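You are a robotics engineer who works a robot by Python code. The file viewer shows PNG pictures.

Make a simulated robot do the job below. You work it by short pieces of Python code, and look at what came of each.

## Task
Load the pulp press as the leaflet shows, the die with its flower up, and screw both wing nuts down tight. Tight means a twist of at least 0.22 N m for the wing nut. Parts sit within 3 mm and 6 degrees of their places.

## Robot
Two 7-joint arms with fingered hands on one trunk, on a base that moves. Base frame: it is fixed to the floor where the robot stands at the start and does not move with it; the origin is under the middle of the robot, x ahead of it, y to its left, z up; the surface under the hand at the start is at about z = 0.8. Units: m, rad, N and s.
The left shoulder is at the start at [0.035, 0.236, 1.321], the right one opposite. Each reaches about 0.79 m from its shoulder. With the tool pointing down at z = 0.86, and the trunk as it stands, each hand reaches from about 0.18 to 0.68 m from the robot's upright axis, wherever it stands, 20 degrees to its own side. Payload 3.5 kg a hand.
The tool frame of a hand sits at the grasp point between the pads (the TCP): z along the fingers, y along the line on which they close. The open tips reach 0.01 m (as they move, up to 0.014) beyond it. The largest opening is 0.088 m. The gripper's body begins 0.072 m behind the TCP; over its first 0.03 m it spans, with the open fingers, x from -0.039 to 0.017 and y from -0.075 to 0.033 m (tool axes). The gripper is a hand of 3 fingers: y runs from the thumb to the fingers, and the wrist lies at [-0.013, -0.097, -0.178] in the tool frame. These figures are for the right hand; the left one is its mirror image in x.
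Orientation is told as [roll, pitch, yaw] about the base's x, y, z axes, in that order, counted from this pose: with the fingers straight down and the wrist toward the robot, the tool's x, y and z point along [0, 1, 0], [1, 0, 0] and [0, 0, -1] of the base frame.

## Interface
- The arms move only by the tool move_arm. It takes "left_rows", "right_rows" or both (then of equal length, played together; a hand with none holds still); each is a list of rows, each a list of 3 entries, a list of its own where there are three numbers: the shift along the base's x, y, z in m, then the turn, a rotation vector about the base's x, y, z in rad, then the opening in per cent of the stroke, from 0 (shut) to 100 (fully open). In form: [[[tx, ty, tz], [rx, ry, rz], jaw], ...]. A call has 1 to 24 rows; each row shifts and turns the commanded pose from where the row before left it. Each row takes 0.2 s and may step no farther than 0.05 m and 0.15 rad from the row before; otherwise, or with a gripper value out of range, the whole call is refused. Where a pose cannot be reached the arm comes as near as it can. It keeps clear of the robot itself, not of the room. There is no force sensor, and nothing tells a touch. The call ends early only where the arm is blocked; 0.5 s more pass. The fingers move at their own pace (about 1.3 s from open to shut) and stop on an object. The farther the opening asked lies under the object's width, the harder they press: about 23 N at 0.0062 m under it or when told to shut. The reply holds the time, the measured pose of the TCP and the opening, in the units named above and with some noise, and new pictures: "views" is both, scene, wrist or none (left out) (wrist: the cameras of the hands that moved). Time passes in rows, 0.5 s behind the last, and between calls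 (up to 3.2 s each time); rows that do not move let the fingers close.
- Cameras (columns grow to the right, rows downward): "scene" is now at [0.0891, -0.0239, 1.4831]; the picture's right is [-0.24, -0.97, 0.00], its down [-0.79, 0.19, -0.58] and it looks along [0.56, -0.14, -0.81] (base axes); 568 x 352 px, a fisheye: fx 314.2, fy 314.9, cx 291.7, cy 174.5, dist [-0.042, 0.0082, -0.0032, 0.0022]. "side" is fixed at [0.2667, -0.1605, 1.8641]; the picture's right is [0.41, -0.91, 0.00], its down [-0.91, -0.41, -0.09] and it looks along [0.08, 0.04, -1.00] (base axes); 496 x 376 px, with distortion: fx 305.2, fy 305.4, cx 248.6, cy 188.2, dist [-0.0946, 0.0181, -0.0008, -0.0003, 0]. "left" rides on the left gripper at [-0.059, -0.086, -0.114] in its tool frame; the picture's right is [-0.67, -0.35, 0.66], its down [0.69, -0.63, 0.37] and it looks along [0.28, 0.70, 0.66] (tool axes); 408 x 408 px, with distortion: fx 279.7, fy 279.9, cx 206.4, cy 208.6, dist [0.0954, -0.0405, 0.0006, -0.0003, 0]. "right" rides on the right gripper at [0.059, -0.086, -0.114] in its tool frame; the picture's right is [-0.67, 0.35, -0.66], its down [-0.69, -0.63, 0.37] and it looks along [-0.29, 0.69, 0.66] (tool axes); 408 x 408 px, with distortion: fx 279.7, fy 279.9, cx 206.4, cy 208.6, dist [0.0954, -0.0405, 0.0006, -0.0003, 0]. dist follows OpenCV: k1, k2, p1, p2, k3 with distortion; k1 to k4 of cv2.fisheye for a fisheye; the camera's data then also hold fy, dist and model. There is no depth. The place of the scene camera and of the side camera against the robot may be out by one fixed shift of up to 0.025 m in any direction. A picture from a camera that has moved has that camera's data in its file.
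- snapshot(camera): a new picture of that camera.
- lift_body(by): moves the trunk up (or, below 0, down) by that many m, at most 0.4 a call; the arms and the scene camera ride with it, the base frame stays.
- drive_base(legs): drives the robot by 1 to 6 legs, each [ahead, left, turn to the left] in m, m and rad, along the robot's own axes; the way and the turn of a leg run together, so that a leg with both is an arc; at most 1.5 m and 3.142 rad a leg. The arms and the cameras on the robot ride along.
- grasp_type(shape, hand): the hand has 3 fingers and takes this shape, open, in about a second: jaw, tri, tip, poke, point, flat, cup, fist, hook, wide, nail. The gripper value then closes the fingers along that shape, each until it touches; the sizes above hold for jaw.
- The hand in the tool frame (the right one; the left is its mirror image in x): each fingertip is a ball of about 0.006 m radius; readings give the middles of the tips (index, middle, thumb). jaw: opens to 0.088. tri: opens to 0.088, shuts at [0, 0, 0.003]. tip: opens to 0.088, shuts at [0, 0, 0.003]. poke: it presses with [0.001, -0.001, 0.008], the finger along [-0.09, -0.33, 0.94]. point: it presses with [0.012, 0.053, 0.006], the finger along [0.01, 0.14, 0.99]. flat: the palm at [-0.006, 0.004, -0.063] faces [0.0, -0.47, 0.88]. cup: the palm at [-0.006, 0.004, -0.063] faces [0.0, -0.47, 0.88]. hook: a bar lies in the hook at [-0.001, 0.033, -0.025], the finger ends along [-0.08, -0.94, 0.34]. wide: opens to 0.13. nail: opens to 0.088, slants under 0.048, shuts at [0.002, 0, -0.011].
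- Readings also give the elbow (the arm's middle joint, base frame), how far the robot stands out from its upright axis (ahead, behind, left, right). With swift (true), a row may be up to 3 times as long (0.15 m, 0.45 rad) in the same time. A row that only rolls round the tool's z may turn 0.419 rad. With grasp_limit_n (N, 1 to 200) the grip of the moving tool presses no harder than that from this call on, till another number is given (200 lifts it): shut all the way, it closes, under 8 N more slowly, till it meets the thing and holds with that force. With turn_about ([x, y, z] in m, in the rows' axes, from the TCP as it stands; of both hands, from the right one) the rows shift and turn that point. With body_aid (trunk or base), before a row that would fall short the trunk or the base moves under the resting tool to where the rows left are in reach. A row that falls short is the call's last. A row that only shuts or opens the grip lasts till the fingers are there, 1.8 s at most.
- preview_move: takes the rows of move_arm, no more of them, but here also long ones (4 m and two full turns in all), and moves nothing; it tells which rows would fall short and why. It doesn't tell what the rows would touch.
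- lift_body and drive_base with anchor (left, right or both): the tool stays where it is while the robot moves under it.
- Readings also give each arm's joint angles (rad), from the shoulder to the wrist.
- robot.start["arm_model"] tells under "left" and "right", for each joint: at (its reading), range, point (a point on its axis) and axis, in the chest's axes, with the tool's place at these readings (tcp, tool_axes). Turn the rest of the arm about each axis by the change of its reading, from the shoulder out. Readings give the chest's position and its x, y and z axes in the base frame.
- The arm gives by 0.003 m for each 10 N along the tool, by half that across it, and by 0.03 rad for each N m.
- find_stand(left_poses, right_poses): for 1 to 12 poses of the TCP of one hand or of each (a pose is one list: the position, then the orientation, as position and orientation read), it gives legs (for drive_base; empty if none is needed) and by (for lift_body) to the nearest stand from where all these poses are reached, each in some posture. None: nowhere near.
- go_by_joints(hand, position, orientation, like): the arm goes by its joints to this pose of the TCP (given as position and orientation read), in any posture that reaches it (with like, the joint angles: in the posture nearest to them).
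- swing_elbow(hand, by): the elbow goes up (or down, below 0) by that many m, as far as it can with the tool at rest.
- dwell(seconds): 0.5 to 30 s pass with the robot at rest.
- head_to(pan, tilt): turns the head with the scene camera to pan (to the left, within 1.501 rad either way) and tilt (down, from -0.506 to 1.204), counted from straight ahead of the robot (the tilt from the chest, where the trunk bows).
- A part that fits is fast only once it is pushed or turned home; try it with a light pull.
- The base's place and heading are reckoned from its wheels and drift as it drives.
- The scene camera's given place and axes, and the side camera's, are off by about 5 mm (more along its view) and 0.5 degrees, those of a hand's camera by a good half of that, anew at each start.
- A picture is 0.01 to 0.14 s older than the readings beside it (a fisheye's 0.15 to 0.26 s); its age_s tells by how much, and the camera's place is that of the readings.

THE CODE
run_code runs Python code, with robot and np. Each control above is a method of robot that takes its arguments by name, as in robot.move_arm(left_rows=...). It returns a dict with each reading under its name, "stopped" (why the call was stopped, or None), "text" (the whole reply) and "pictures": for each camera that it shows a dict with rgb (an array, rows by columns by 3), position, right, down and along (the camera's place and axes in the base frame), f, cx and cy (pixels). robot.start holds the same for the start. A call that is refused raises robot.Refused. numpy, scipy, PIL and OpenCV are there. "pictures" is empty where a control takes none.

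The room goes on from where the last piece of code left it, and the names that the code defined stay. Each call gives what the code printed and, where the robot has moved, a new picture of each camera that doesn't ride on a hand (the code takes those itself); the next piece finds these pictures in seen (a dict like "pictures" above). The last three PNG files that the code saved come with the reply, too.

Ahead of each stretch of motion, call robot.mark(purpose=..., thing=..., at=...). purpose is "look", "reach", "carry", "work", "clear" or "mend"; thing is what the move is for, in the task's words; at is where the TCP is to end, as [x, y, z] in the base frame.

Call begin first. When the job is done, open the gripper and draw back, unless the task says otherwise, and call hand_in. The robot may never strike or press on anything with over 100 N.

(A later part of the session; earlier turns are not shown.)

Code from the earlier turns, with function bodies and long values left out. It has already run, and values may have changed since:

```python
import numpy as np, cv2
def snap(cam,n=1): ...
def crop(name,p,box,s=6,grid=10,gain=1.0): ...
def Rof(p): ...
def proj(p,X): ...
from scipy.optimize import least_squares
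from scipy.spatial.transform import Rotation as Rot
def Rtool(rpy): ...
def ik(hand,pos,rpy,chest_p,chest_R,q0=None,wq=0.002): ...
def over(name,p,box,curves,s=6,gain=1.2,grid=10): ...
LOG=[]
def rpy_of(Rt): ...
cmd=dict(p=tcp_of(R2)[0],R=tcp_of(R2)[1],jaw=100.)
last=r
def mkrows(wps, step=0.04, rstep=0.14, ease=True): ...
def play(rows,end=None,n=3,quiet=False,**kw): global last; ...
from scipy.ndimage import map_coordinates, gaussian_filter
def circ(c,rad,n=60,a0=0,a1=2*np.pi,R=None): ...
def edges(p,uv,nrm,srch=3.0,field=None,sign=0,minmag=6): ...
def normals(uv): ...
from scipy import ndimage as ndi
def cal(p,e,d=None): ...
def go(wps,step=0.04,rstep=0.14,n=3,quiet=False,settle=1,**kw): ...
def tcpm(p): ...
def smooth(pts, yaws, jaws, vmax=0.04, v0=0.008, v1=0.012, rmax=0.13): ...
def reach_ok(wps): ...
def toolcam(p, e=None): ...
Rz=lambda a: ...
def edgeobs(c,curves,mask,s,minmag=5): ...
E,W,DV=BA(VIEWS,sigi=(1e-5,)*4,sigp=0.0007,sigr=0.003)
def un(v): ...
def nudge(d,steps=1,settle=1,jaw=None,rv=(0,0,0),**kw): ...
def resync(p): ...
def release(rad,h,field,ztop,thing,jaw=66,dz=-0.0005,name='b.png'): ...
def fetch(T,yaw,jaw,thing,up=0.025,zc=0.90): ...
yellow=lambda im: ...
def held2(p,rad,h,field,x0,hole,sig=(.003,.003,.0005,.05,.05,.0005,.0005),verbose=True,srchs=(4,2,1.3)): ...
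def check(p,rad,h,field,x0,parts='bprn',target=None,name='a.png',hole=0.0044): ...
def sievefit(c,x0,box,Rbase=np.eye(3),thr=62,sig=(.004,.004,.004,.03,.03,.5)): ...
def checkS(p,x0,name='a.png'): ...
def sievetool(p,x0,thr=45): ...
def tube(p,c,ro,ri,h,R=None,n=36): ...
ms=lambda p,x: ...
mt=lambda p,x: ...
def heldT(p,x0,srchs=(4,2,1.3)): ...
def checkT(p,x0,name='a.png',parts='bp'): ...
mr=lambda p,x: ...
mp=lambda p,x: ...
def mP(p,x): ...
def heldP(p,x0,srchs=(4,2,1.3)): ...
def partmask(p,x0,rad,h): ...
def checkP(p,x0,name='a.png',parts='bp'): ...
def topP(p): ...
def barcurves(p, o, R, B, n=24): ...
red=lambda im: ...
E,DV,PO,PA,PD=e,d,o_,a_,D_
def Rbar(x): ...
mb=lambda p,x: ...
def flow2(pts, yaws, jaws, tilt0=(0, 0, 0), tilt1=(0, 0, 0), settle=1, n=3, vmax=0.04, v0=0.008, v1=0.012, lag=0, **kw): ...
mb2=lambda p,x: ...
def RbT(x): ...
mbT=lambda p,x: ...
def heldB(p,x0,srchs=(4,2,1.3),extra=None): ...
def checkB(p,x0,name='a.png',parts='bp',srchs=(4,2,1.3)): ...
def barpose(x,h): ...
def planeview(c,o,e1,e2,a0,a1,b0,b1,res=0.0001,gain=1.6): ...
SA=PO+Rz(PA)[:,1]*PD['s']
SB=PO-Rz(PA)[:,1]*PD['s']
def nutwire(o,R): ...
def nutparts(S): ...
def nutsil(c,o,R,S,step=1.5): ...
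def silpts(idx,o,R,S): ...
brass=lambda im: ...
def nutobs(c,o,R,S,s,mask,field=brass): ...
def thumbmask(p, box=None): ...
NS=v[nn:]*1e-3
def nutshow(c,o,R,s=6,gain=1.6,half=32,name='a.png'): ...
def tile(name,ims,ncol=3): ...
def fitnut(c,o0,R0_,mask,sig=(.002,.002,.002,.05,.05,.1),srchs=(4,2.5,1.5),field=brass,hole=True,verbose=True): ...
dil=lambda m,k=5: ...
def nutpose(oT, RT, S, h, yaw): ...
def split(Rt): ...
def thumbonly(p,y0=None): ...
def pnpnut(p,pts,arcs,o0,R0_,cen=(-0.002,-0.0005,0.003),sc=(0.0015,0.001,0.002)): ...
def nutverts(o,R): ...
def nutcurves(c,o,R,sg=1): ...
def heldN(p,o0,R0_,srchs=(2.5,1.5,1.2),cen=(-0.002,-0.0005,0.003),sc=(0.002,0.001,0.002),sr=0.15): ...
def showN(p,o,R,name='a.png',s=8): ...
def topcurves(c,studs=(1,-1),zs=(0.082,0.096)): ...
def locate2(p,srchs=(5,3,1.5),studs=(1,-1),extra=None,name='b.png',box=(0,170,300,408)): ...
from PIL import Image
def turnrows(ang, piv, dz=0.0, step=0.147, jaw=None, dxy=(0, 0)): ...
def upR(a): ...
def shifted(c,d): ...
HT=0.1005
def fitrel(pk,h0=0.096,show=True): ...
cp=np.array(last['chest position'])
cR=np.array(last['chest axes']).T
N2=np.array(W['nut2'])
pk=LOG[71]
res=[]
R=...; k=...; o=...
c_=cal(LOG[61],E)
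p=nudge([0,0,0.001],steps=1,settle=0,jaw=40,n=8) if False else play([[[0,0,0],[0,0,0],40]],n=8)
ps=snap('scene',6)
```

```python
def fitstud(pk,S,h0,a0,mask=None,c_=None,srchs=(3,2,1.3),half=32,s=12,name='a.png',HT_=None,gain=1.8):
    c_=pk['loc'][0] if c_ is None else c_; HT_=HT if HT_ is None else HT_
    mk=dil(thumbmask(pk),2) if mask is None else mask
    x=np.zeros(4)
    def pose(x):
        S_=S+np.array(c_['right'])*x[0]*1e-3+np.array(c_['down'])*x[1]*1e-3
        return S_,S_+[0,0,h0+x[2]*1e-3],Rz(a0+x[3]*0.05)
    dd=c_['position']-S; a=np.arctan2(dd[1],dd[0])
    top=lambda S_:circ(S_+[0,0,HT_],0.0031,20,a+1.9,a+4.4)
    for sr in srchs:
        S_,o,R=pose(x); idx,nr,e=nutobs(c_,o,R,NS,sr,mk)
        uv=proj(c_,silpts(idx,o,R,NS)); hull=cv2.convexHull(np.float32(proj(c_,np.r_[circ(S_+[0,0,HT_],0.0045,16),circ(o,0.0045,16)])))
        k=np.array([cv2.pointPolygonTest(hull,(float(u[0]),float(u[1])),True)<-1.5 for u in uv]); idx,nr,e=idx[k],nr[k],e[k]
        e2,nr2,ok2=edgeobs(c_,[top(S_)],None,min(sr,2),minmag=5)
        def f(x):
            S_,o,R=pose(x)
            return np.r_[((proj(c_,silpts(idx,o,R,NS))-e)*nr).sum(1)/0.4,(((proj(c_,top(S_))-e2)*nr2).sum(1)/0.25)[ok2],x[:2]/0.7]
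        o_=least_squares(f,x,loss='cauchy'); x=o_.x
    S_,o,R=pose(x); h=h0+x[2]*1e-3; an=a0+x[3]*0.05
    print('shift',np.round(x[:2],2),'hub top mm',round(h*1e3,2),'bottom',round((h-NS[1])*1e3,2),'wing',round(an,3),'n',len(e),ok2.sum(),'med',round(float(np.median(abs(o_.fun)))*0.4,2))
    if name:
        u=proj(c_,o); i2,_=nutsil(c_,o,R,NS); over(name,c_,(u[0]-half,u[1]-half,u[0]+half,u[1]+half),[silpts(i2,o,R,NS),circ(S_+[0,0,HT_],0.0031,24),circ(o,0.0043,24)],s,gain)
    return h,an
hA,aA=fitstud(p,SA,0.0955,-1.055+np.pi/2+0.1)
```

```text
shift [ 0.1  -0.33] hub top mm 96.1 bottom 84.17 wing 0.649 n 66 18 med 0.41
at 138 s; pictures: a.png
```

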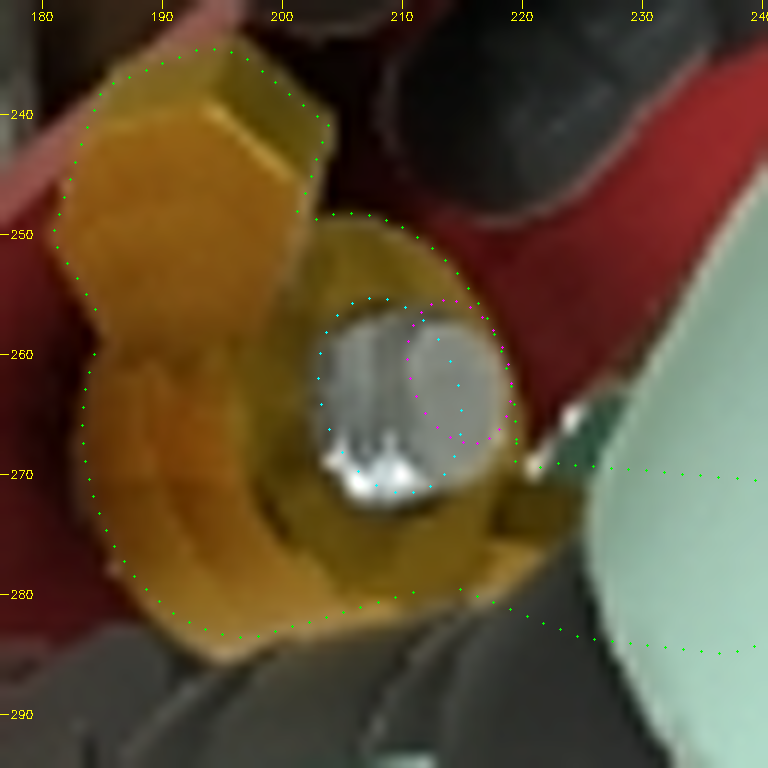

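```python
RTOP=0.0035
def fitstud(pk,S,h0,a0,mask=None,c_=None,srchs=(2.5,1.5,1.2),half=32,s=12,name='a.png',HT_=None,gain=1.8,x0=(0,0)):
    c_=pk['loc'][0] if c_ is None else c_; HT_=HT if HT_ is None else HT_
    mk=(cv2.erode(thumbmask(pk).astype(np.uint8),np.ones((3,3),np.uint8))>0) if mask is None else mask
    x=np.r_[x0,0,0.]
    def pose(x):
        S_=S+np.array(c_['right'])*x[0]*1e-3+np.array(c_['down'])*x[1]*1e-3
        return S_,S_+[0,0,h0+x[2]*1e-3],Rz(a0+x[3]*0.05)
    dd=c_['position']-S; a=np.arctan2(dd[1],dd[0])
    top=lambda S_:circ(S_+[0,0,HT_],RTOP,24,a+1.7,a+4.6)
    gray=lambda im:np.minimum(im[...,2],110)*1.0
    for sr in srchs:
        S_,o,R=pose(x); idx,nr,e=nutobs(c_,o,R,NS,sr,mk)
        uv=proj(c_,silpts(idx,o,R,NS)); hull=cv2.convexHull(np.float32(proj(c_,np.r_[circ(S_+[0,0,HT_],0.004,16),circ(o,0.004,16)])))
        k=np.array([cv2.pointPolygonTest(hull,(float(u[0]),float(u[1])),True)<-1.5 for u in uv]); idx,nr,e=idx[k],nr[k],e[k]
        u2=proj(c_,top(S_)); nr2=normals(u2); nr2*=np.sign(((u2-proj(c_,S_+[0,0,HT_]))*nr2).sum(1))[:,None]
        e2=edges(c_,u2,nr2,sr,gray,sign=-1,minmag=5); ok2=~np.isnan(e2[:,0])
        def f(x):
            S_,o,R=pose(x)
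            return np.r_[((proj(c_,silpts(idx,o,R,NS))-e)*nr).sum(1)/0.4,(((proj(c_,top(S_))-e2)*nr2).sum(1)/0.25)[ok2],x[:2]/1.0]
        o_=least_squares(f,x,loss='cauchy'); x=o_.x
    S_,o,R=pose(x); h=h0+x[2]*1e-3; an=a0+x[3]*0.05
    print('shift',np.round(x[:2],2),'hub top mm',round(h*1e3,2),'bottom',round((h-NS[1])*1e3,2),'wing',round(an,3),'n',len(e),ok2.sum(),'med',round(float(np.median(abs(o_.fun)))*0.4,2))
    if name:
        u=proj(c_,o); i2,_=nutsil(c_,o,R,NS); over(name,c_,(u[0]-half,u[1]-half,u[0]+half,u[1]+half),[silpts(i2,o,R,NS),circ(S_+[0,0,HT_],RTOP,24),circ(o,0.0043,24),e],s,gain)
    return h,an
hA,aA=fitstud(p,SA,0.0955,-1.055+np.pi/2+0.1,x0=(0,0.5))
```

```text
shift [-0.18  0.22] hub top mm 95.83 bottom 83.9 wing 0.604 n 77 21 med 0.49
at 138 s; pictures: a.png
```

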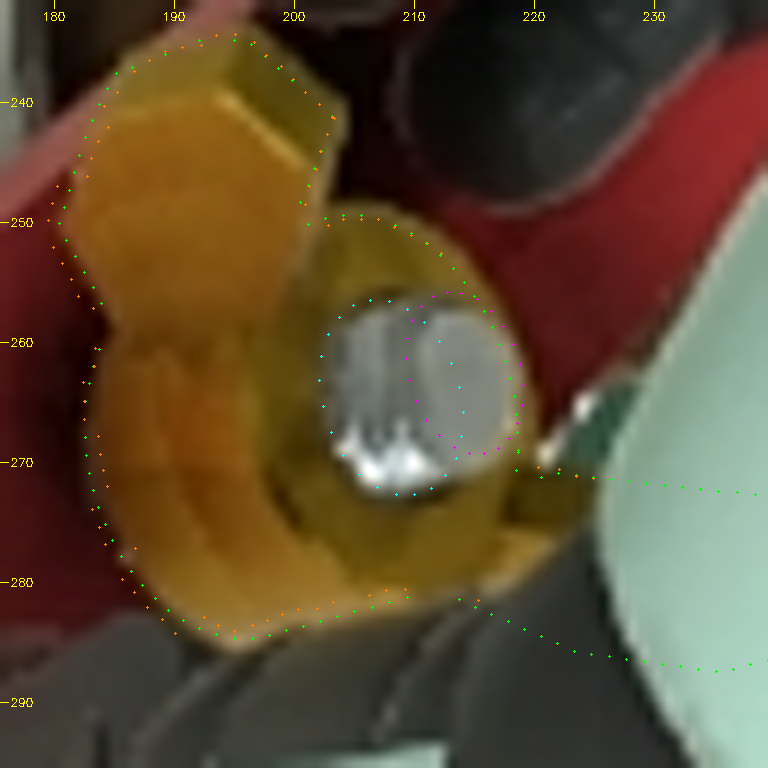

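```python
RTOP=0.0032
def fitstud(pk,S,h0,a0,mask=None,c_=None,srchs=(2.5,1.5,1.2),half=32,s=12,name='a.png',HT_=None,gain=1.8,x0=(0,0),ret=False):
    c_=pk['loc'][0] if c_ is None else c_; HT_=HT if HT_ is None else HT_
    x=np.r_[x0,0,0.]
    def pose(x):
        S_=S+np.array(c_['right'])*x[0]*1e-3+np.array(c_['down'])*x[1]*1e-3
        return S_,S_+[0,0,h0+x[2]*1e-3],Rz(a0+x[3]*0.05)
    dd=c_['position']-S; a=np.arctan2(dd[1],dd[0])
    top=lambda S_:circ(S_+[0,0,HT_],RTOP,20,a+1.9,a+4.4)
    gray=lambda im:np.minimum(im[...,2],110)*1.0
    im=pk['rgb'].astype(float); br=brass(ndi.gaussian_filter(im,(0.6,0.6,0)))
    for sr in srchs:
        S_,o,R=pose(x); idx,nr=nutsil(c_,o,R,NS,1.2); uv=proj(c_,silpts(idx,o,R,NS))
        at=lambda F,u:map_coordinates(F,[u[:,1],u[:,0]],order=1,mode='nearest')
        gi,go_=at(im[...,1],uv-nr*2.5),at(im[...,1],uv+nr*2.5)
        k=(at(br,uv-nr*2.5)>28)&(at(im[...,1],uv-nr*2.5)>25)&((at(br,uv+nr*3)<25)|(go_<22))
        if mask is not None: ii=np.clip(np.round(uv).astype(int),0,407); k&=~mask[ii[:,1],ii[:,0]]
        dark=go_<gi-12; e=np.full(uv.shape,np.nan)
        if (k&dark).any(): e[k&dark]=edges(c_,uv[k&dark],nr[k&dark],sr,lambda m:m[...,1],sign=-1,minmag=5)
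        lb=k&~dark&(at(im[...,2],uv+nr*2.5)>at(im[...,2],uv-nr*2.5)+35)
        if lb.any(): e[lb]=edges(c_,uv[lb],nr[lb],sr,lambda m:m[...,2],sign=1,minmag=5)
        k=~np.isnan(e[:,0])
        hull=cv2.convexHull(np.float32(proj(c_,np.r_[circ(S_+[0,0,HT_],0.004,16),circ(o,0.004,16)])))
        k&=np.array([cv2.pointPolygonTest(hull,(float(u[0]),float(u[1])),True)<-1.5 for u in uv]); idx,nr,e=idx[k],nr[k],e[k]
        u2=proj(c_,top(S_)); nr2=normals(u2); nr2*=np.sign(((u2-proj(c_,S_+[0,0,HT_]))*nr2).sum(1))[:,None]
        e2=edges(c_,u2,nr2,sr,gray,sign=-1,minmag=5); ok2=~np.isnan(e2[:,0])
        def f(x):
            S_,o,R=pose(x)
            return np.r_[((proj(c_,silpts(idx,o,R,NS))-e)*nr).sum(1)/0.4,(((proj(c_,top(S_))-e2)*nr2).sum(1)/0.3)[ok2],x[:2]/1.0]
        o_=least_squares(f,x,loss='cauchy'); x=o_.x
    S_,o,R=pose(x); h=h0+x[2]*1e-3; an=a0+x[3]*0.05
    print('shift',np.round(x[:2],2),'hub top mm',round(h*1e3,2),'bottom',round((h-NS[1])*1e3,2),'wing',round(an,3),'n',len(e),ok2.sum(),'med',round(float(np.median(abs(o_.fun)))*0.4,2))
    img=None
    if name:
        u=proj(c_,o); i2,_=nutsil(c_,o,R,NS); img=over(name,c_,(u[0]-half,u[1]-half,u[0]+half,u[1]+half),[silpts(i2,o,R,NS),circ(S_+[0,0,HT_],RTOP,24),circ(o,0.0043,24),np.r_[e,e2[ok2]]],s,gain)
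    return (h,an,img) if ret else (h,an)
hA,aA=fitstud(p,SA,0.0955,-1.055+np.pi/2+0.1,x0=(0,0.3))
for k in (69,70,71): fitstud(LOG[k],SA,0.0957,rpy_of(LOG[k]['loc'][2])[2]+np.pi/2+{69:-0.03,70:0.03,71:0.1}[k],x0=(0,0.3),name=None,mask=thumbonly(LOG[k]))
```

```text
shift [0.03 0.38] hub top mm 95.57 bottom 83.64 wing 0.533 n 72 20 med 0.31
shift [-0.5   0.48] hub top mm 95.24 bottom 83.31 wing 2.646 n 29 14 med 0.15
shift [-0.41  0.46] hub top mm 95.5 bottom 83.57 wing 1.646 n 24 13 med 0.13
shift [0.19 0.65] hub top mm 95.23 bottom 83.3 wing 0.511 n 32 16 med 0.28
at 138 s; pictures: a.png
```

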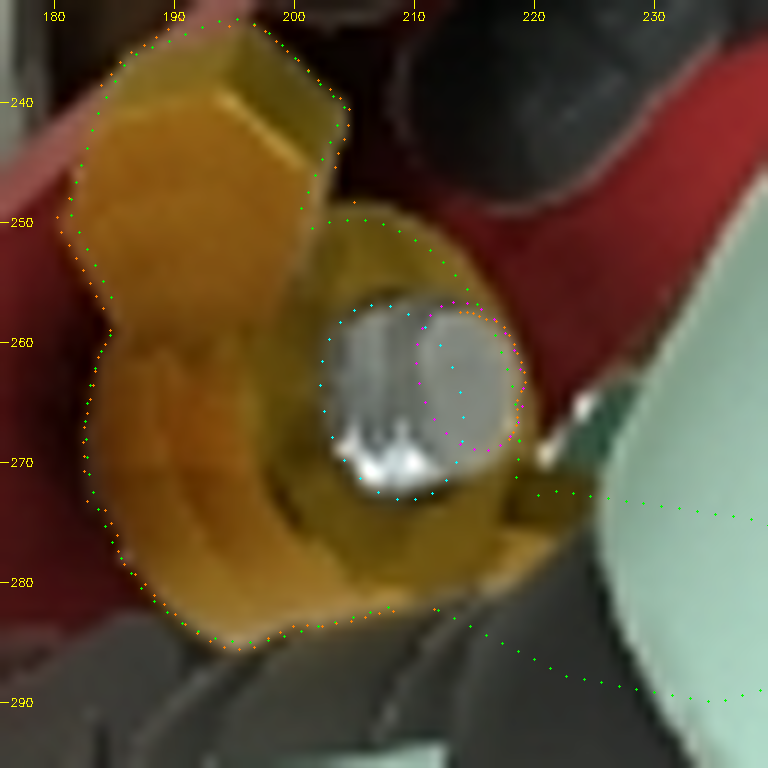

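```python
def flow3(pts,yaws,jaws,tilt0=None,tilt1=(0,0,0),settle=1,n=3,vmax=0.04,v0=0.008,v1=0.012,lag=0,rmax=0.14,dry=False,**kw):
    if tilt0 is None: tilt0=split(cmd['R'])[1]
    w=smooth(pts,yaws,jaws,vmax,v0,v1,rmax); N=len(w); out=[]
    for i,(P_,y,j,s) in enumerate(w):
        f=np.clip((i+1-lag)/max(N-2-lag,1),0,1); out.append((P_,Rtool([0,0,y])@Rot.from_rotvec((1-f)*np.array(tilt0)+f*np.array(tilt1)).as_matrix(),j,s))
    if dry:
        q_=np.array(last['right_joint angles'])
        for o in out:
            q_,e_,el=ik('right',o[0],rpy_of(o[1]),cp,cR,q_); print(np.round(o[0],3),np.round(rpy_of(o[1]),2),round(o[2]),np.round(q_,2),round(e_,4),np.round(el,3))
        print(N,'rows',len(mkrows(out,0.0499,0.149)[0])); return
    if not reach_ok(out): print('not moved'); return None
    return go(out,rstep=0.149,settle=settle,n=n,**kw)
N2=W['nut2']; P0=cmd['p'].copy(); H2=N2+[-0.001,0.004,0.026]
pts=[P0+[0,0,0.03],P0+[-0.035,-0.02,0.052],(0.55,-0.23,0.935),(0.44,-0.355,0.89),H2]; yaws=[-1.0,-0.6,0.45,1.35,1.66]
flow3(pts,yaws,[40]*5,tilt1=(0.10,0,0),dry=True,rmax=0.145,lag=8)
```

```text
[ 0.708 -0.103  0.921] [-0.02 -0.01 -1.05] 40 [ 1.08  0.83 -0.47  1.21  1.39 -2.56  2.62] 0.0 [ 0.435 -0.201  1.036]
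[ 0.708 -0.103  0.941] [-0.02 -0.01 -0.99] 40 [ 1.09  0.85 -0.45  1.26  1.43 -2.59  2.59] 0.0 [ 0.437 -0.206  1.042]
[ 0.697 -0.109  0.953] [-0.02 -0.01 -0.85] 40 [ 1.02  0.92 -0.42  1.41  1.45 -2.56  2.47] 0.0 [ 0.43  -0.231  1.041]
[ 0.683 -0.117  0.959] [-0.02 -0.01 -0.7 ] 40 [ 0.95  0.98 -0.37  1.55  1.46 -2.49  2.33] 0.0 [ 0.419 -0.258  1.038]
[ 0.669 -0.126  0.961] [-0.02 -0.01 -0.56] 40 [ 0.85  1.04 -0.3   1.67  1.44 -2.39  2.17] 0.0 [ 0.406 -0.283  1.034]
[ 0.654 -0.136  0.96 ] [-0.02 -0.01 -0.42] 40 [ 0.74  1.09 -0.22  1.78  1.42 -2.28  1.99] 0.0 [ 0.389 -0.309  1.03 ]
[ 0.638 -0.149  0.958] [-0.02 -0.01 -0.27] 40 [ 0.61  1.13 -0.11  1.87  1.4  -2.15  1.8 ] 0.0 [ 0.369 -0.333  1.026]
[ 0.621 -0.163  0.955] [-0.02 -0.01 -0.13] 40 [ 0.47  1.15  0.02  1.95  1.4  -2.03  1.59] 0.0 [ 0.346 -0.355  1.019]
[ 0.604 -0.178  0.95 ] [-0.02  0.    0.01] 40 [ 0.33  1.13  0.17  2.    1.43 -1.94  1.37] 0.0 [ 0.321 -0.372  1.008]
[ 0.586 -0.195  0.946] [-0.02  0.01  0.16] 40 [ 0.2   1.09  0.32  2.03  1.48 -1.88  1.14] 0.0 [ 0.297 -0.383  0.996]
[ 0.568 -0.212  0.94 ] [-0.02  0.02  0.3 ] 40 [ 0.11  1.05  0.44  2.05  1.56 -1.85  0.92] 0.0 [ 0.273 -0.39   0.983]
[ 0.551 -0.229  0.935] [-0.01  0.03  0.44] 40 [ 0.03  1.    0.55  2.05  1.66 -1.85  0.71] 0.0 [ 0.253 -0.395  0.973]
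[ 0.533 -0.247  0.93 ] [-0.01  0.04  0.59] 40 [-0.03  0.96  0.64  2.03  1.78 -1.87  0.51] 0.0 [ 0.235 -0.398  0.967]
[ 0.514 -0.267  0.925] [-0.01  0.05  0.73] 40 [-0.09  0.93  0.72  2.01  1.9  -1.91  0.32] 0.0 [ 0.217 -0.402  0.963]
[ 0.495 -0.287  0.918] [-0.01  0.06  0.87] 40 [-0.15  0.91  0.79  1.97  2.03 -1.98  0.15] 0.0 [ 0.202 -0.406  0.963]
[ 0.477 -0.308  0.911] [-0.01  0.07  1.02] 40 [-0.2   0.9   0.84  1.93  2.16 -2.05 -0.  ] 0.0 [ 0.188 -0.411  0.964]
[ 0.46  -0.329  0.903] [-0.    0.08  1.16] 40 [-0.24  0.9   0.87  1.87  2.27 -2.13 -0.15] 0.0 [ 0.177 -0.415  0.968]
[ 0.445 -0.349  0.893] [-0.    0.09  1.3 ] 40 [-0.28  0.9   0.88  1.82  2.37 -2.22 -0.29] 0.0 [ 0.169 -0.419  0.972]
[ 0.432 -0.367  0.882] [0.   0.1  1.45] 40 [-0.31  0.91  0.88  1.76  2.45 -2.31 -0.42] 0.0 [ 0.163 -0.422  0.976]
[ 0.422 -0.382  0.868] [0.   0.1  1.57] 40 [-0.32  0.91  0.87  1.7   2.51 -2.39 -0.54] 0.0 [ 0.16  -0.423  0.977]
[ 0.416 -0.392  0.857] [0.   0.1  1.66] 40 [-0.33  0.91  0.85  1.66  2.54 -2.45 -0.62] 0.0 [ 0.159 -0.423  0.977]
21 rows 21
at 138 s; pictures: none, as the robot has not moved
```

```python
robot.mark(purpose='reach',thing='wing nut',at=[float(v) for v in H2])
p=flow3(pts,yaws,[40]*5,tilt1=(0.10,0,0),rmax=0.145,lag=8,n=6)
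c_=cal(p,E); o2,R2=fitnut(c_,N2,Rz(0.145),dil(thumbmask(p),1),sig=(.004,.004,.001,.03,.03,.15),srchs=(6,4,2.5,1.5))
nutshow(c_,o2,R2,s=10,half=40,name='a.png'); print(split(tcpm(p)[1]))
Image.fromarray(cv2.resize(p['rgb'],None,fx=2,fy=2)).save('b.png')
```

```text
#73 t=142.3 tcp [ 0.4136 -0.3938  0.8549] rpy [-0.0034  0.0927  1.6625] cmd-meas mm [1.9 1.6 2.4] w 0.0354 tips [[0.005, 0.0241, 0.0032], [-0.009, 0.0236, 0.0049], [0.0, -0.0246, 0.0016]]
   q [-0.4, 0.948, 0.822, 1.667, 2.503, -2.3, -0.723] elbow [0.1504, -0.4375, 0.9919] chest [0.003, 0.0385, 1.1318]
nut [ 0.4155 -0.3976  0.8322] axis [ 0.0077 -0.012   0.9999] wing 0.148 n 85 med 0.17
(np.float64(1.6632350419414772), array([ 0.0929, -0.0027, -0.0001]))
at 142 s; pictures: scene, side, a.png, b.png
```

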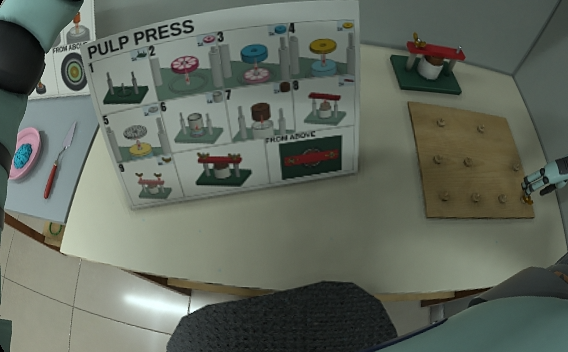

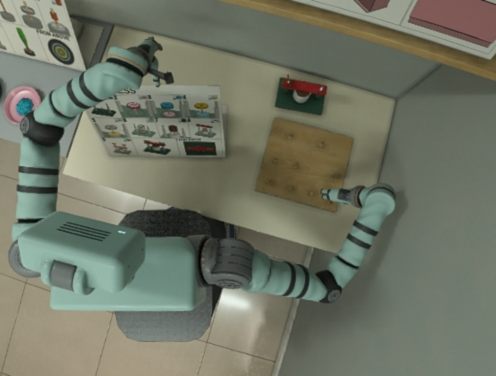

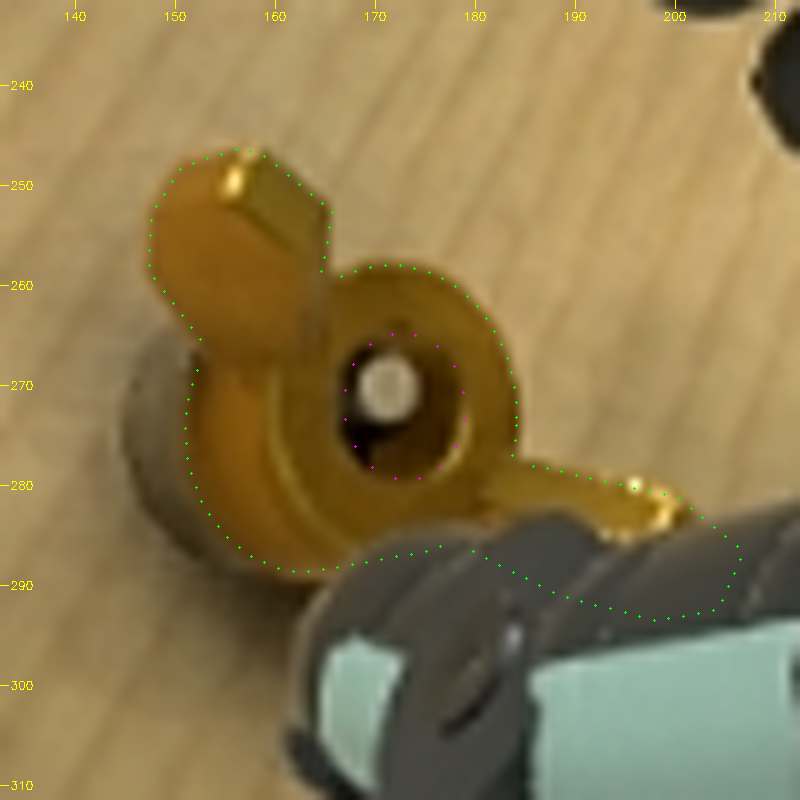

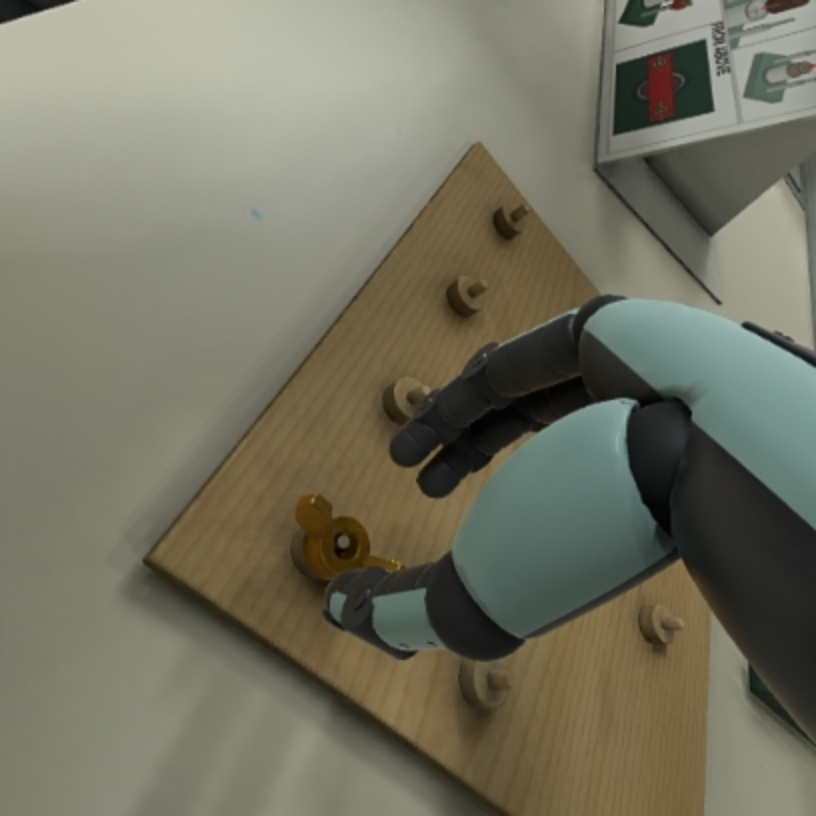

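```python
tc=toolcam(p); Rn=Rof(c_)@Rof(tc).T; tn=c_['position']-Rn@tc['position']; print(tn,rpy_of(Rn))
Rg=Rtool([0,0,0.148+np.pi/2-0.01])@Rot.from_rotvec([0.095,0,0]).as_matrix()
Pg=o2-[0,0,0.006]-Rg@np.array([-0.002,-0.0004,0.0035]); d=Pg-tn; rv=Rot.from_matrix(Rg@Rn.T).as_rotvec(); print(Pg,d,rv)
robot.mark(purpose='reach',thing='wing nut',at=[float(v) for v in Pg])
rows=[[[float(v) for v in d*np.array([fx,fx,fz])],[float(v) for v in rv*fx],j] for fx,fz,j in[(0.5,0.3,39),(0.4,0.35,38),(0.1,0.25,37),(0,0.1,36),(0,0,36)]]
p=play(rows,n=6)
c_=cal(p,E); o2b,R2b=fitnut(c_,o2,R2,dil(thumbmask(p),1),sig=(.003,.003,.001,.03,.03,.15),srchs=(4,2.5,1.5))
nutshow(c_,o2b,R2b,s=10,half=45,name='a.png')
Rn=Rof(c_)@Rof(tc).T; tn=c_['position']-Rn@tc['position']; print('hub centre in tool',Rn.T@(o2b-[0,0,0.006]-tn),'wing in tool',Rn.T@R2b[:,0])
```

```text
[ 0.4136 -0.3938  0.8549] [-0.0034  0.0927  1.6625]
[ 0.4134 -0.3971  0.8296] [-0.0002 -0.0033 -0.0252] [-0.0027  0.0031  0.046 ]
#74 t=143.4 tcp [ 0.4153 -0.3986  0.8306] rpy [0.0021 0.0986 1.7045] cmd-meas mm [0.1 3.1 1.5] w 0.0308 tips [[0.005, 0.022, 0.0034], [-0.0091, 0.021, 0.003], [-0.0001, -0.0224, 0.0025]]
   q [-0.358, 0.918, 0.778, 1.616, 2.452, -2.321, -0.794] elbow [0.1551, -0.4265, 0.9794] chest [0.0029, 0.0387, 1.1318]
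nut [ 0.4163 -0.398   0.8317] axis [ 0.0094 -0.0127  0.9999] wing 0.149 n 103 med 0.2
hub centre in tool [-0.0011  0.001   0.0048] wing in tool [-0.9999  0.0163  0.0038]
at 143 s; pictures: scene, side, a.png
```

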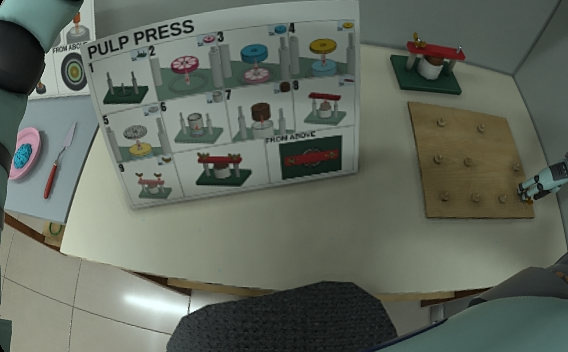

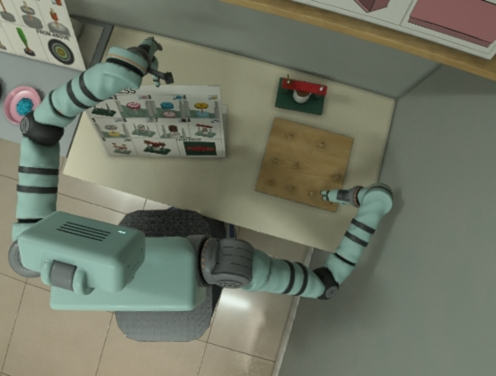

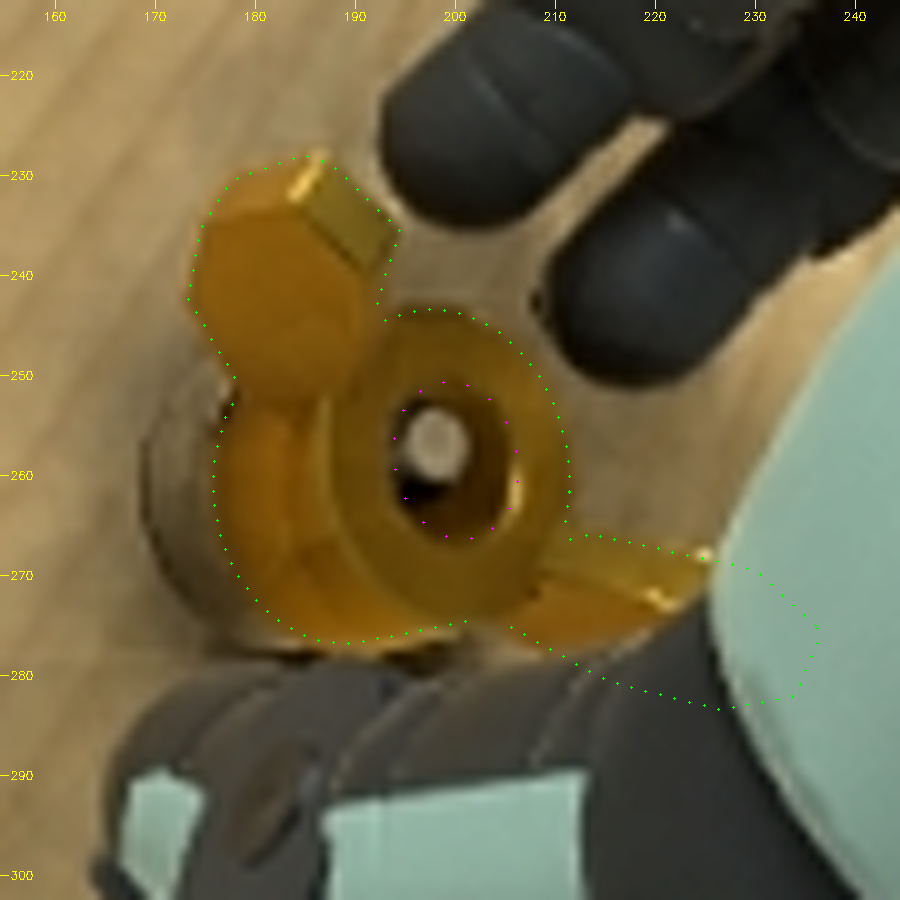

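```python
robot.mark(purpose='reach',thing='wing nut',at=[0.4147,-0.3977,0.8295])
p=play([[[-0.0006,0.0009,-0.0011],[0,0,0],30],[[0,0,0],[0,0,0],0],[[0,0,0],[0,0,0],0]],n=6,grasp_limit_n=12)
tc=toolcam(p); Rn=tcpm(p)[1]
R0_=Rn.T@Rz(0.149+np.pi); o0=np.array([-0.003,0,-0.002])
oT,RT=heldN(p,o0,R0_); showN(p,oT,RT,'a.png',12)
```

```text
#75 t=145.2 tcp [ 0.4146 -0.3963  0.8285] rpy [0.0027 0.0973 1.7041] cmd-meas mm [0.1 1.7 2.4] w 0.0134 tips [[0.0049, 0.0104, 0.0035], [-0.009, 0.0109, 0.0029], [-0.0002, -0.012, 0.0017]]
   q [-0.356, 0.915, 0.777, 1.618, 2.447, -2.32, -0.794] elbow [0.1541, -0.4276, 0.9776] chest [0.0027, 0.0389, 1.1318]
nut top [-0.0016 -0.001  -0.0019] axis [-0.052  -0.0095 -0.9986] wing [ 0.9946 -0.0904 -0.051 ] bottom [-0.001  -0.0009  0.0101] n 50 cost 10.6
at 145 s; pictures: scene, side, a.png
```

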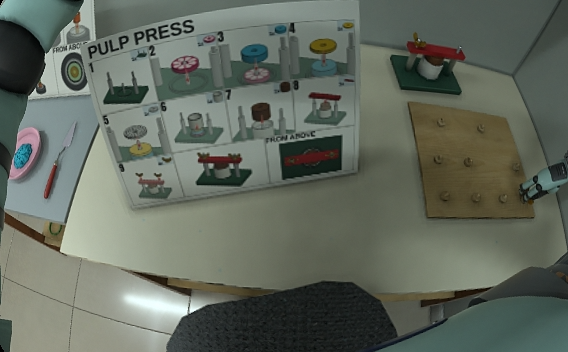

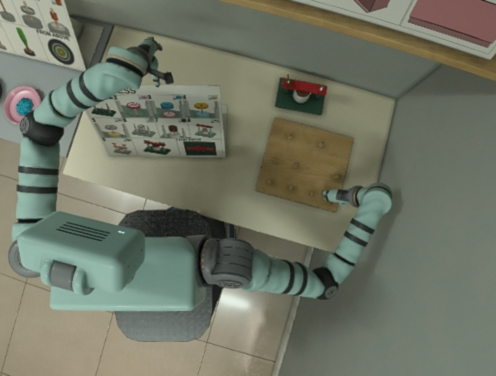

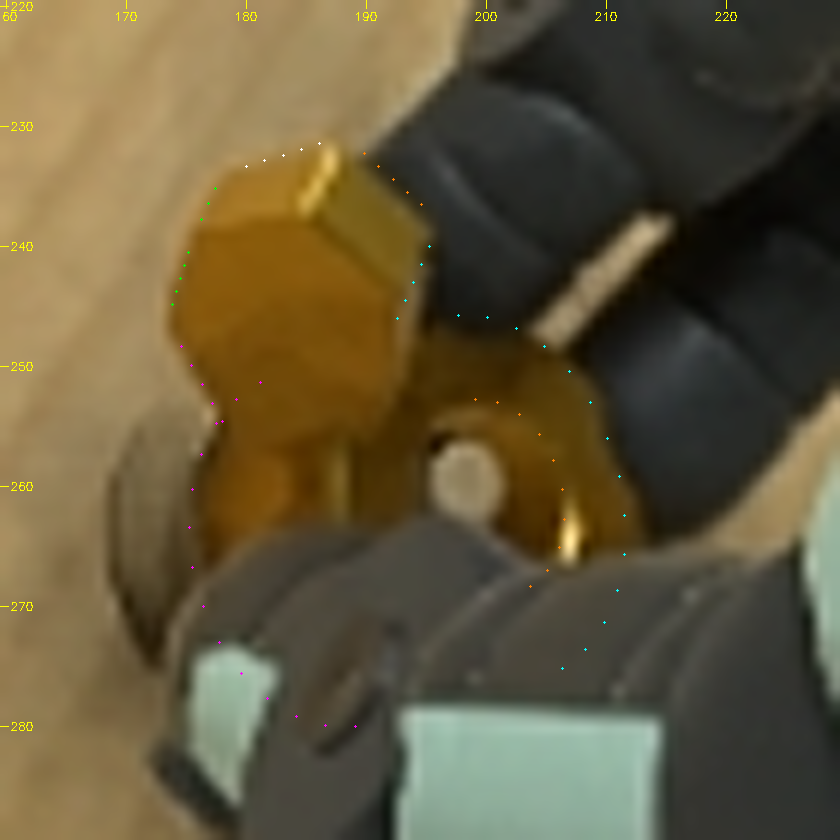

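```python
oT=np.array([-0.0018,-0.0006,-0.0019]); z=np.array([-0.02,0.0,-1.]); z/=np.linalg.norm(z); x=np.array([1.,-0.03,0]); x-=z*(z@x); x/=np.linalg.norm(x); RT=np.c_[x,np.cross(z,x),z]
P1,R1=nutpose(oT,RT,SB,0.110,0.9); print(P1,split(R1))
P0=cmd['p'].copy(); HB=P1+[-0.0005,-0.0005,0.0005]
pts=[P0+[0,0,0.022],P0+[0.025,0.02,0.065],(0.60,-0.28,0.955),HB+[-0.02,-0.012,0.016],HB]; yaws=[1.70,1.6,1.2,0.95,0.9]
flow3(pts,yaws,[0]*5,tilt1=split(R1)[1],dry=True,lag=4,v0=0.006)
robot.mark(purpose='carry',thing='wing nut',at=[float(v) for v in HB])
p=flow3(pts,yaws,[0]*5,tilt1=split(R1)[1],lag=4,v0=0.006,n=8)
c,tp,Rt=locate2(p,studs=(-1,),box=(0,100,408,408))
o_,R_=heldN(p,oT,RT); showN(p,o_,R_,'a.png',12)
print('world axis',Rt@R_[:,2],'bottom-SB',(tp+Rt@(o_-R_[:,2]*NS[1])-SB)*1e3)
```

```text
[ 0.7274 -0.2125  0.9372] (np.float64(0.9000000000000002), array([ 0.  , -0.02,  0.  ]))
[ 0.415 -0.395  0.841] [0.  0.1 1.7] 0 [-0.37  0.94  0.78  1.62  2.47 -2.32 -0.78] 0.0 [ 0.157 -0.429  0.988]
[ 0.415 -0.394  0.858] [0.  0.1 1.7] 0 [-0.4   0.98  0.81  1.64  2.52 -2.31 -0.75] 0.0 [ 0.157 -0.435  1.   ]
[ 0.425 -0.386  0.88 ] [0.   0.1  1.65] 0 [-0.41  1.03  0.82  1.66  2.55 -2.27 -0.68] 0.0 [ 0.164 -0.44   1.012]
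[ 0.445 -0.371  0.9  ] [0.   0.1  1.58] 0 [-0.37  1.08  0.81  1.67  2.54 -2.21 -0.59] 0.0 [ 0.18  -0.441  1.022]
[ 0.473 -0.352  0.919] [0.   0.09 1.5 ] 0 [-0.3   1.14  0.77  1.64  2.51 -2.14 -0.51] 0.0 [ 0.203 -0.439  1.03 ]
[ 0.504 -0.334  0.934] [-0.    0.08  1.42] 0 [-0.2   1.2   0.7   1.6   2.47 -2.08 -0.44] 0.0 [ 0.229 -0.434  1.037]
[ 0.536 -0.315  0.945] [-0.01  0.06  1.35] 0 [-0.07  1.24  0.61  1.55  2.42 -2.01 -0.38] 0.0 [ 0.256 -0.425  1.043]
[ 0.57  -0.297  0.953] [-0.01  0.05  1.27] 0 [ 0.08  1.27  0.49  1.48  2.35 -1.95 -0.33] 0.0 [ 0.283 -0.413  1.046]
[ 0.604 -0.278  0.955] [-0.01  0.04  1.19] 0 [ 0.24  1.26  0.37  1.41  2.26 -1.89 -0.29] 0.0 [ 0.309 -0.397  1.046]
[ 0.638 -0.26   0.955] [-0.01  0.03  1.11] 0 [ 0.41  1.23  0.26  1.32  2.16 -1.85 -0.25] 0.0 [ 0.335 -0.376  1.044]
[ 0.672 -0.244  0.955] [-0.02  0.01  1.03] 0 [ 0.56  1.19  0.17  1.21  2.04 -1.8  -0.23] 0.0 [ 0.36  -0.353  1.044]
[ 0.699 -0.23   0.954] [-0.02  0.    0.97] 0 [ 0.68  1.15  0.11  1.12  1.95 -1.76 -0.22] 0.0 [ 0.378 -0.332  1.045]
[ 0.717 -0.219  0.948] [-0.02  0.    0.92] 0 [ 0.76  1.12  0.07  1.05  1.87 -1.72 -0.22] 0.0 [ 0.391 -0.316  1.046]
[ 0.727 -0.213  0.938] [-0.02  0.    0.9 ] 0 [ 0.79  1.09  0.05  1.    1.82 -1.68 -0.24] 0.0 [ 0.396 -0.306  1.043]
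14 rows 14
#76 t=148.7 tcp [ 0.7273 -0.213   0.9366] rpy [-0.0203 -0.0008  0.8974] cmd-meas mm [-0.4 -0.1  1. ] w 0.0124 tips [[0.0047, 0.0087, 0.0028], [-0.0098, 0.0109, 0.0025], [0.0004, -0.0113, 0.0021]]
   q [0.782, 1.117, 0.003, 1.031, 1.847, -1.648, -0.225] elbow [0.3956, -0.3155, 1.0459] chest [0.0058, 0.039, 1.1296]
locate2 d [ 0.2 -0.7  1.7 -1.7  1.9  0.3] n 156 cost 9.0 tcp [ 0.7288 -0.212   0.936 ] rpy [-0.0219 -0.0012  0.8954] minus reading mm [ 0.7  1.3 -0.5]
nut top [-0.0036 -0.0008 -0.0003] axis [-0.0398 -0.0224 -0.999 ] wing [ 0.9992 -0.0117 -0.0395] bottom [-0.0031 -0.0005  0.0116] n 42 cost 8.4
world axis [-0.0007 -0.0296  0.9996] bottom-SB [  2.6375  -0.3707 107.3168]
at 149 s; pictures: scene, side, b.png, a.png
```

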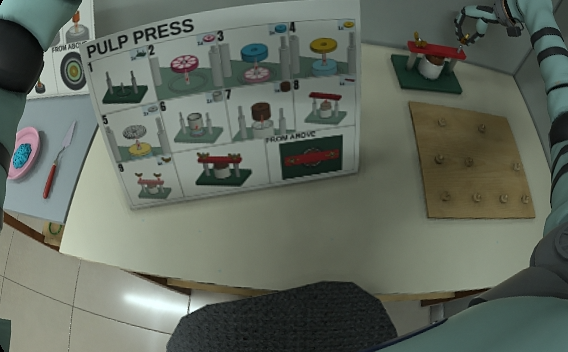

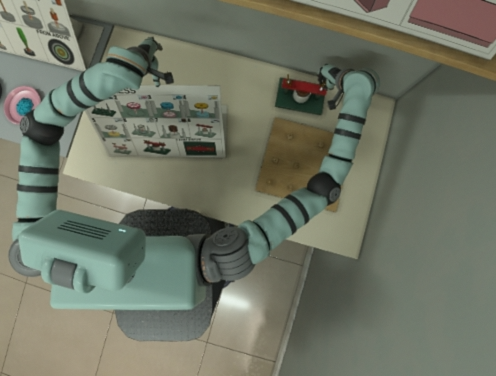

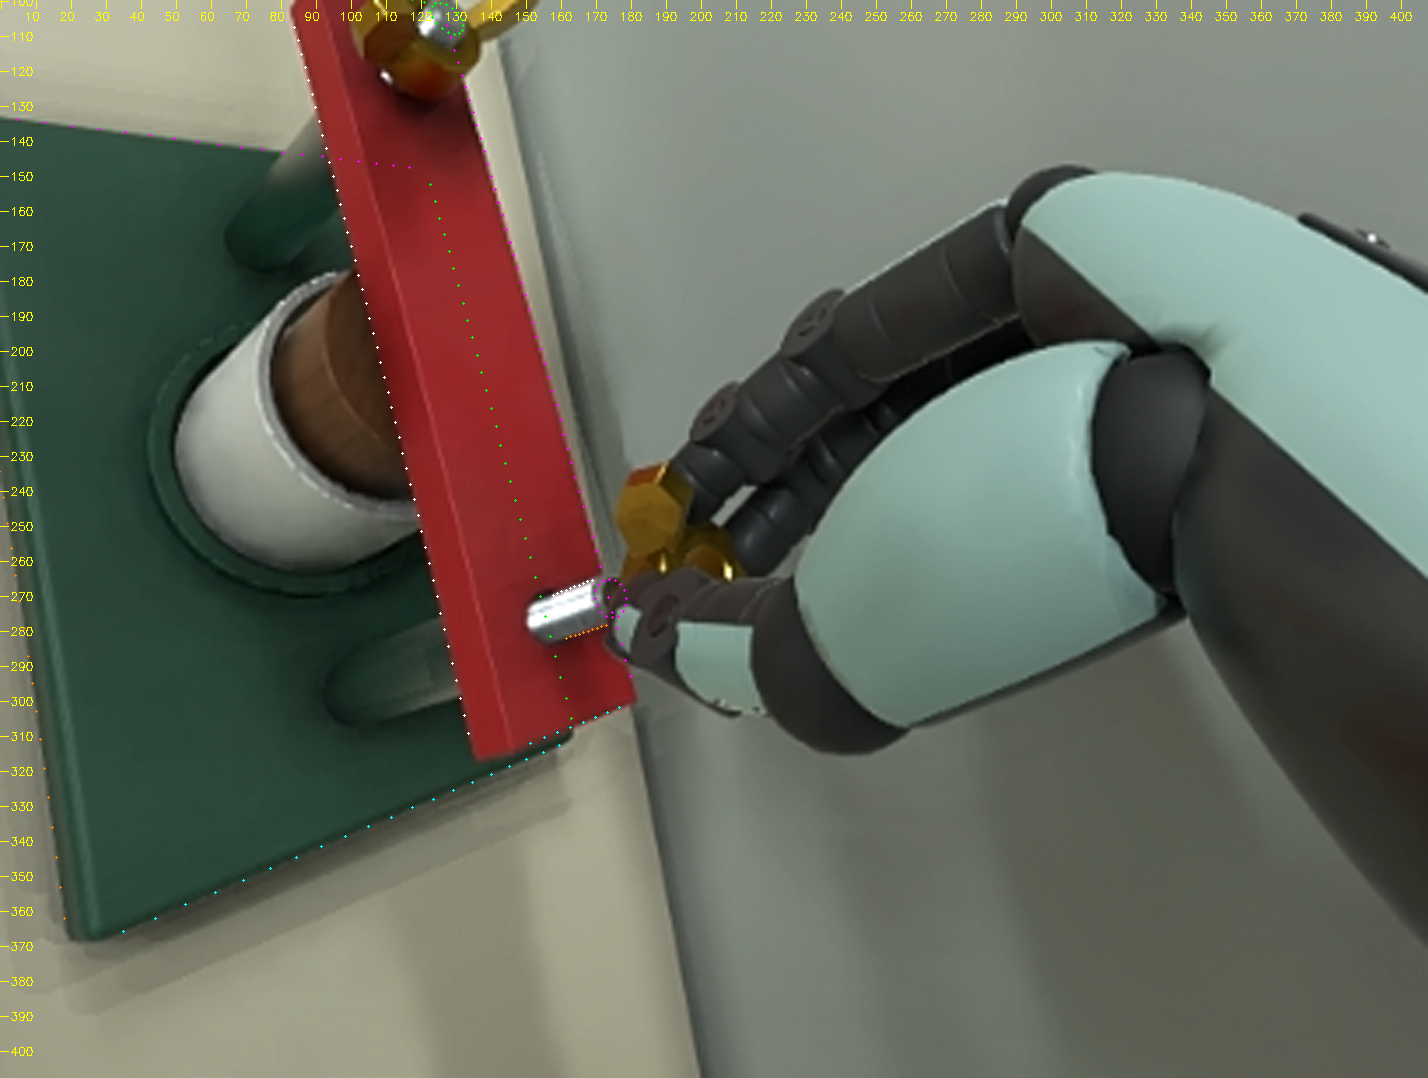

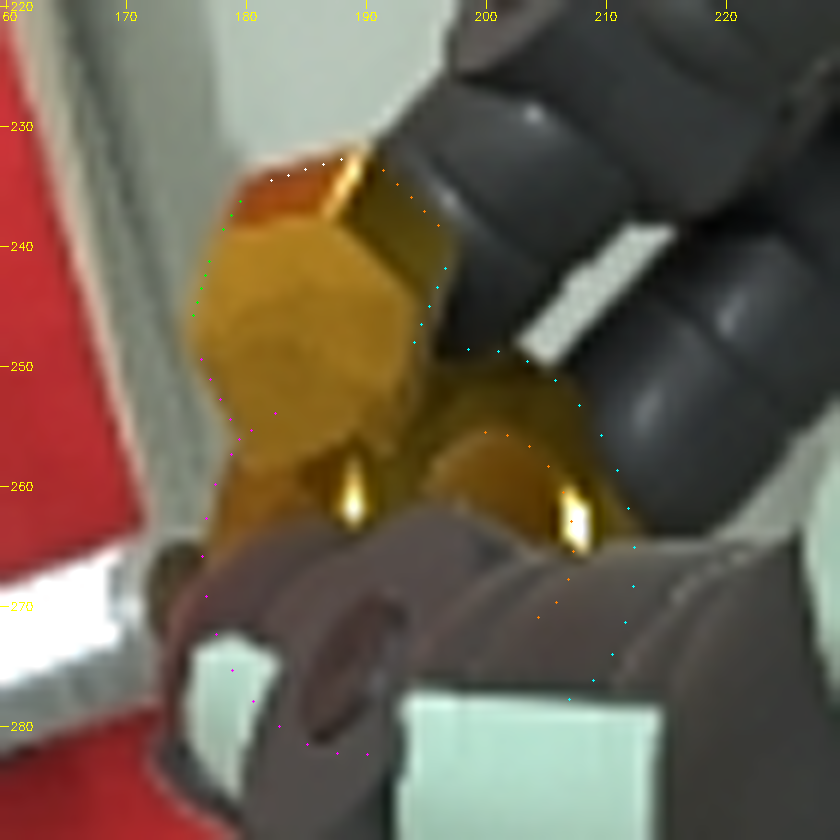

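```python
oT,RT=o_,R_
b=tp+Rt@(oT-RT[:,2]*NS[1]); d=SB+[0,0,0.1028]-b
robot.mark(purpose='carry',thing='wing nut',at=[float(v) for v in tp+d])
p=nudge(d+[0.0003,0,0],steps=2,settle=1,n=8)
c,tp,Rt=locate2(p,studs=(-1,),box=(60,180,300,380))
o_,R_=heldN(p,oT,RT); showN(p,o_,R_,'a.png',12)
print('world axis',Rt@R_[:,2],'bottom-SB',(tp+Rt@(o_-R_[:,2]*NS[1])-SB)*1e3)
```

```text
#77 t=149.4 tcp [ 0.7256 -0.2151  0.9317] rpy [-0.0211 -0.0028  0.8959] cmd-meas mm [-1.   2.4  1.5] w 0.0128 tips [[0.0047, 0.0087, 0.0028], [-0.0098, 0.0109, 0.0025], [0.0004, -0.0113, 0.0021]]
   q [0.754, 1.117, 0.012, 1.054, 1.847, -1.635, -0.225] elbow [0.3908, -0.317, 1.0412] chest [0.0059, 0.039, 1.1296]
locate2 d [-0.6 -1.7  1.1 -1.5 -0.4 -1.2] n 153 cost 10.0 tcp [ 0.7256 -0.2132  0.9311] rpy [-0.0222 -0.0012  0.8958] minus reading mm [ 0.3  1.3 -0.9]
nut top [-0.0036 -0.001  -0.001 ] axis [-0.0127  0.0396 -0.9991] wing [ 0.9996 -0.0229 -0.0136] bottom [-0.0034 -0.0015  0.011 ] n 48 cost 16.0
world axis [0.0166 0.0359 0.9992] bottom-SB [ -0.8277  -2.58   103.0107]
at 149 s; pictures: scene, side, b.png, a.png
```

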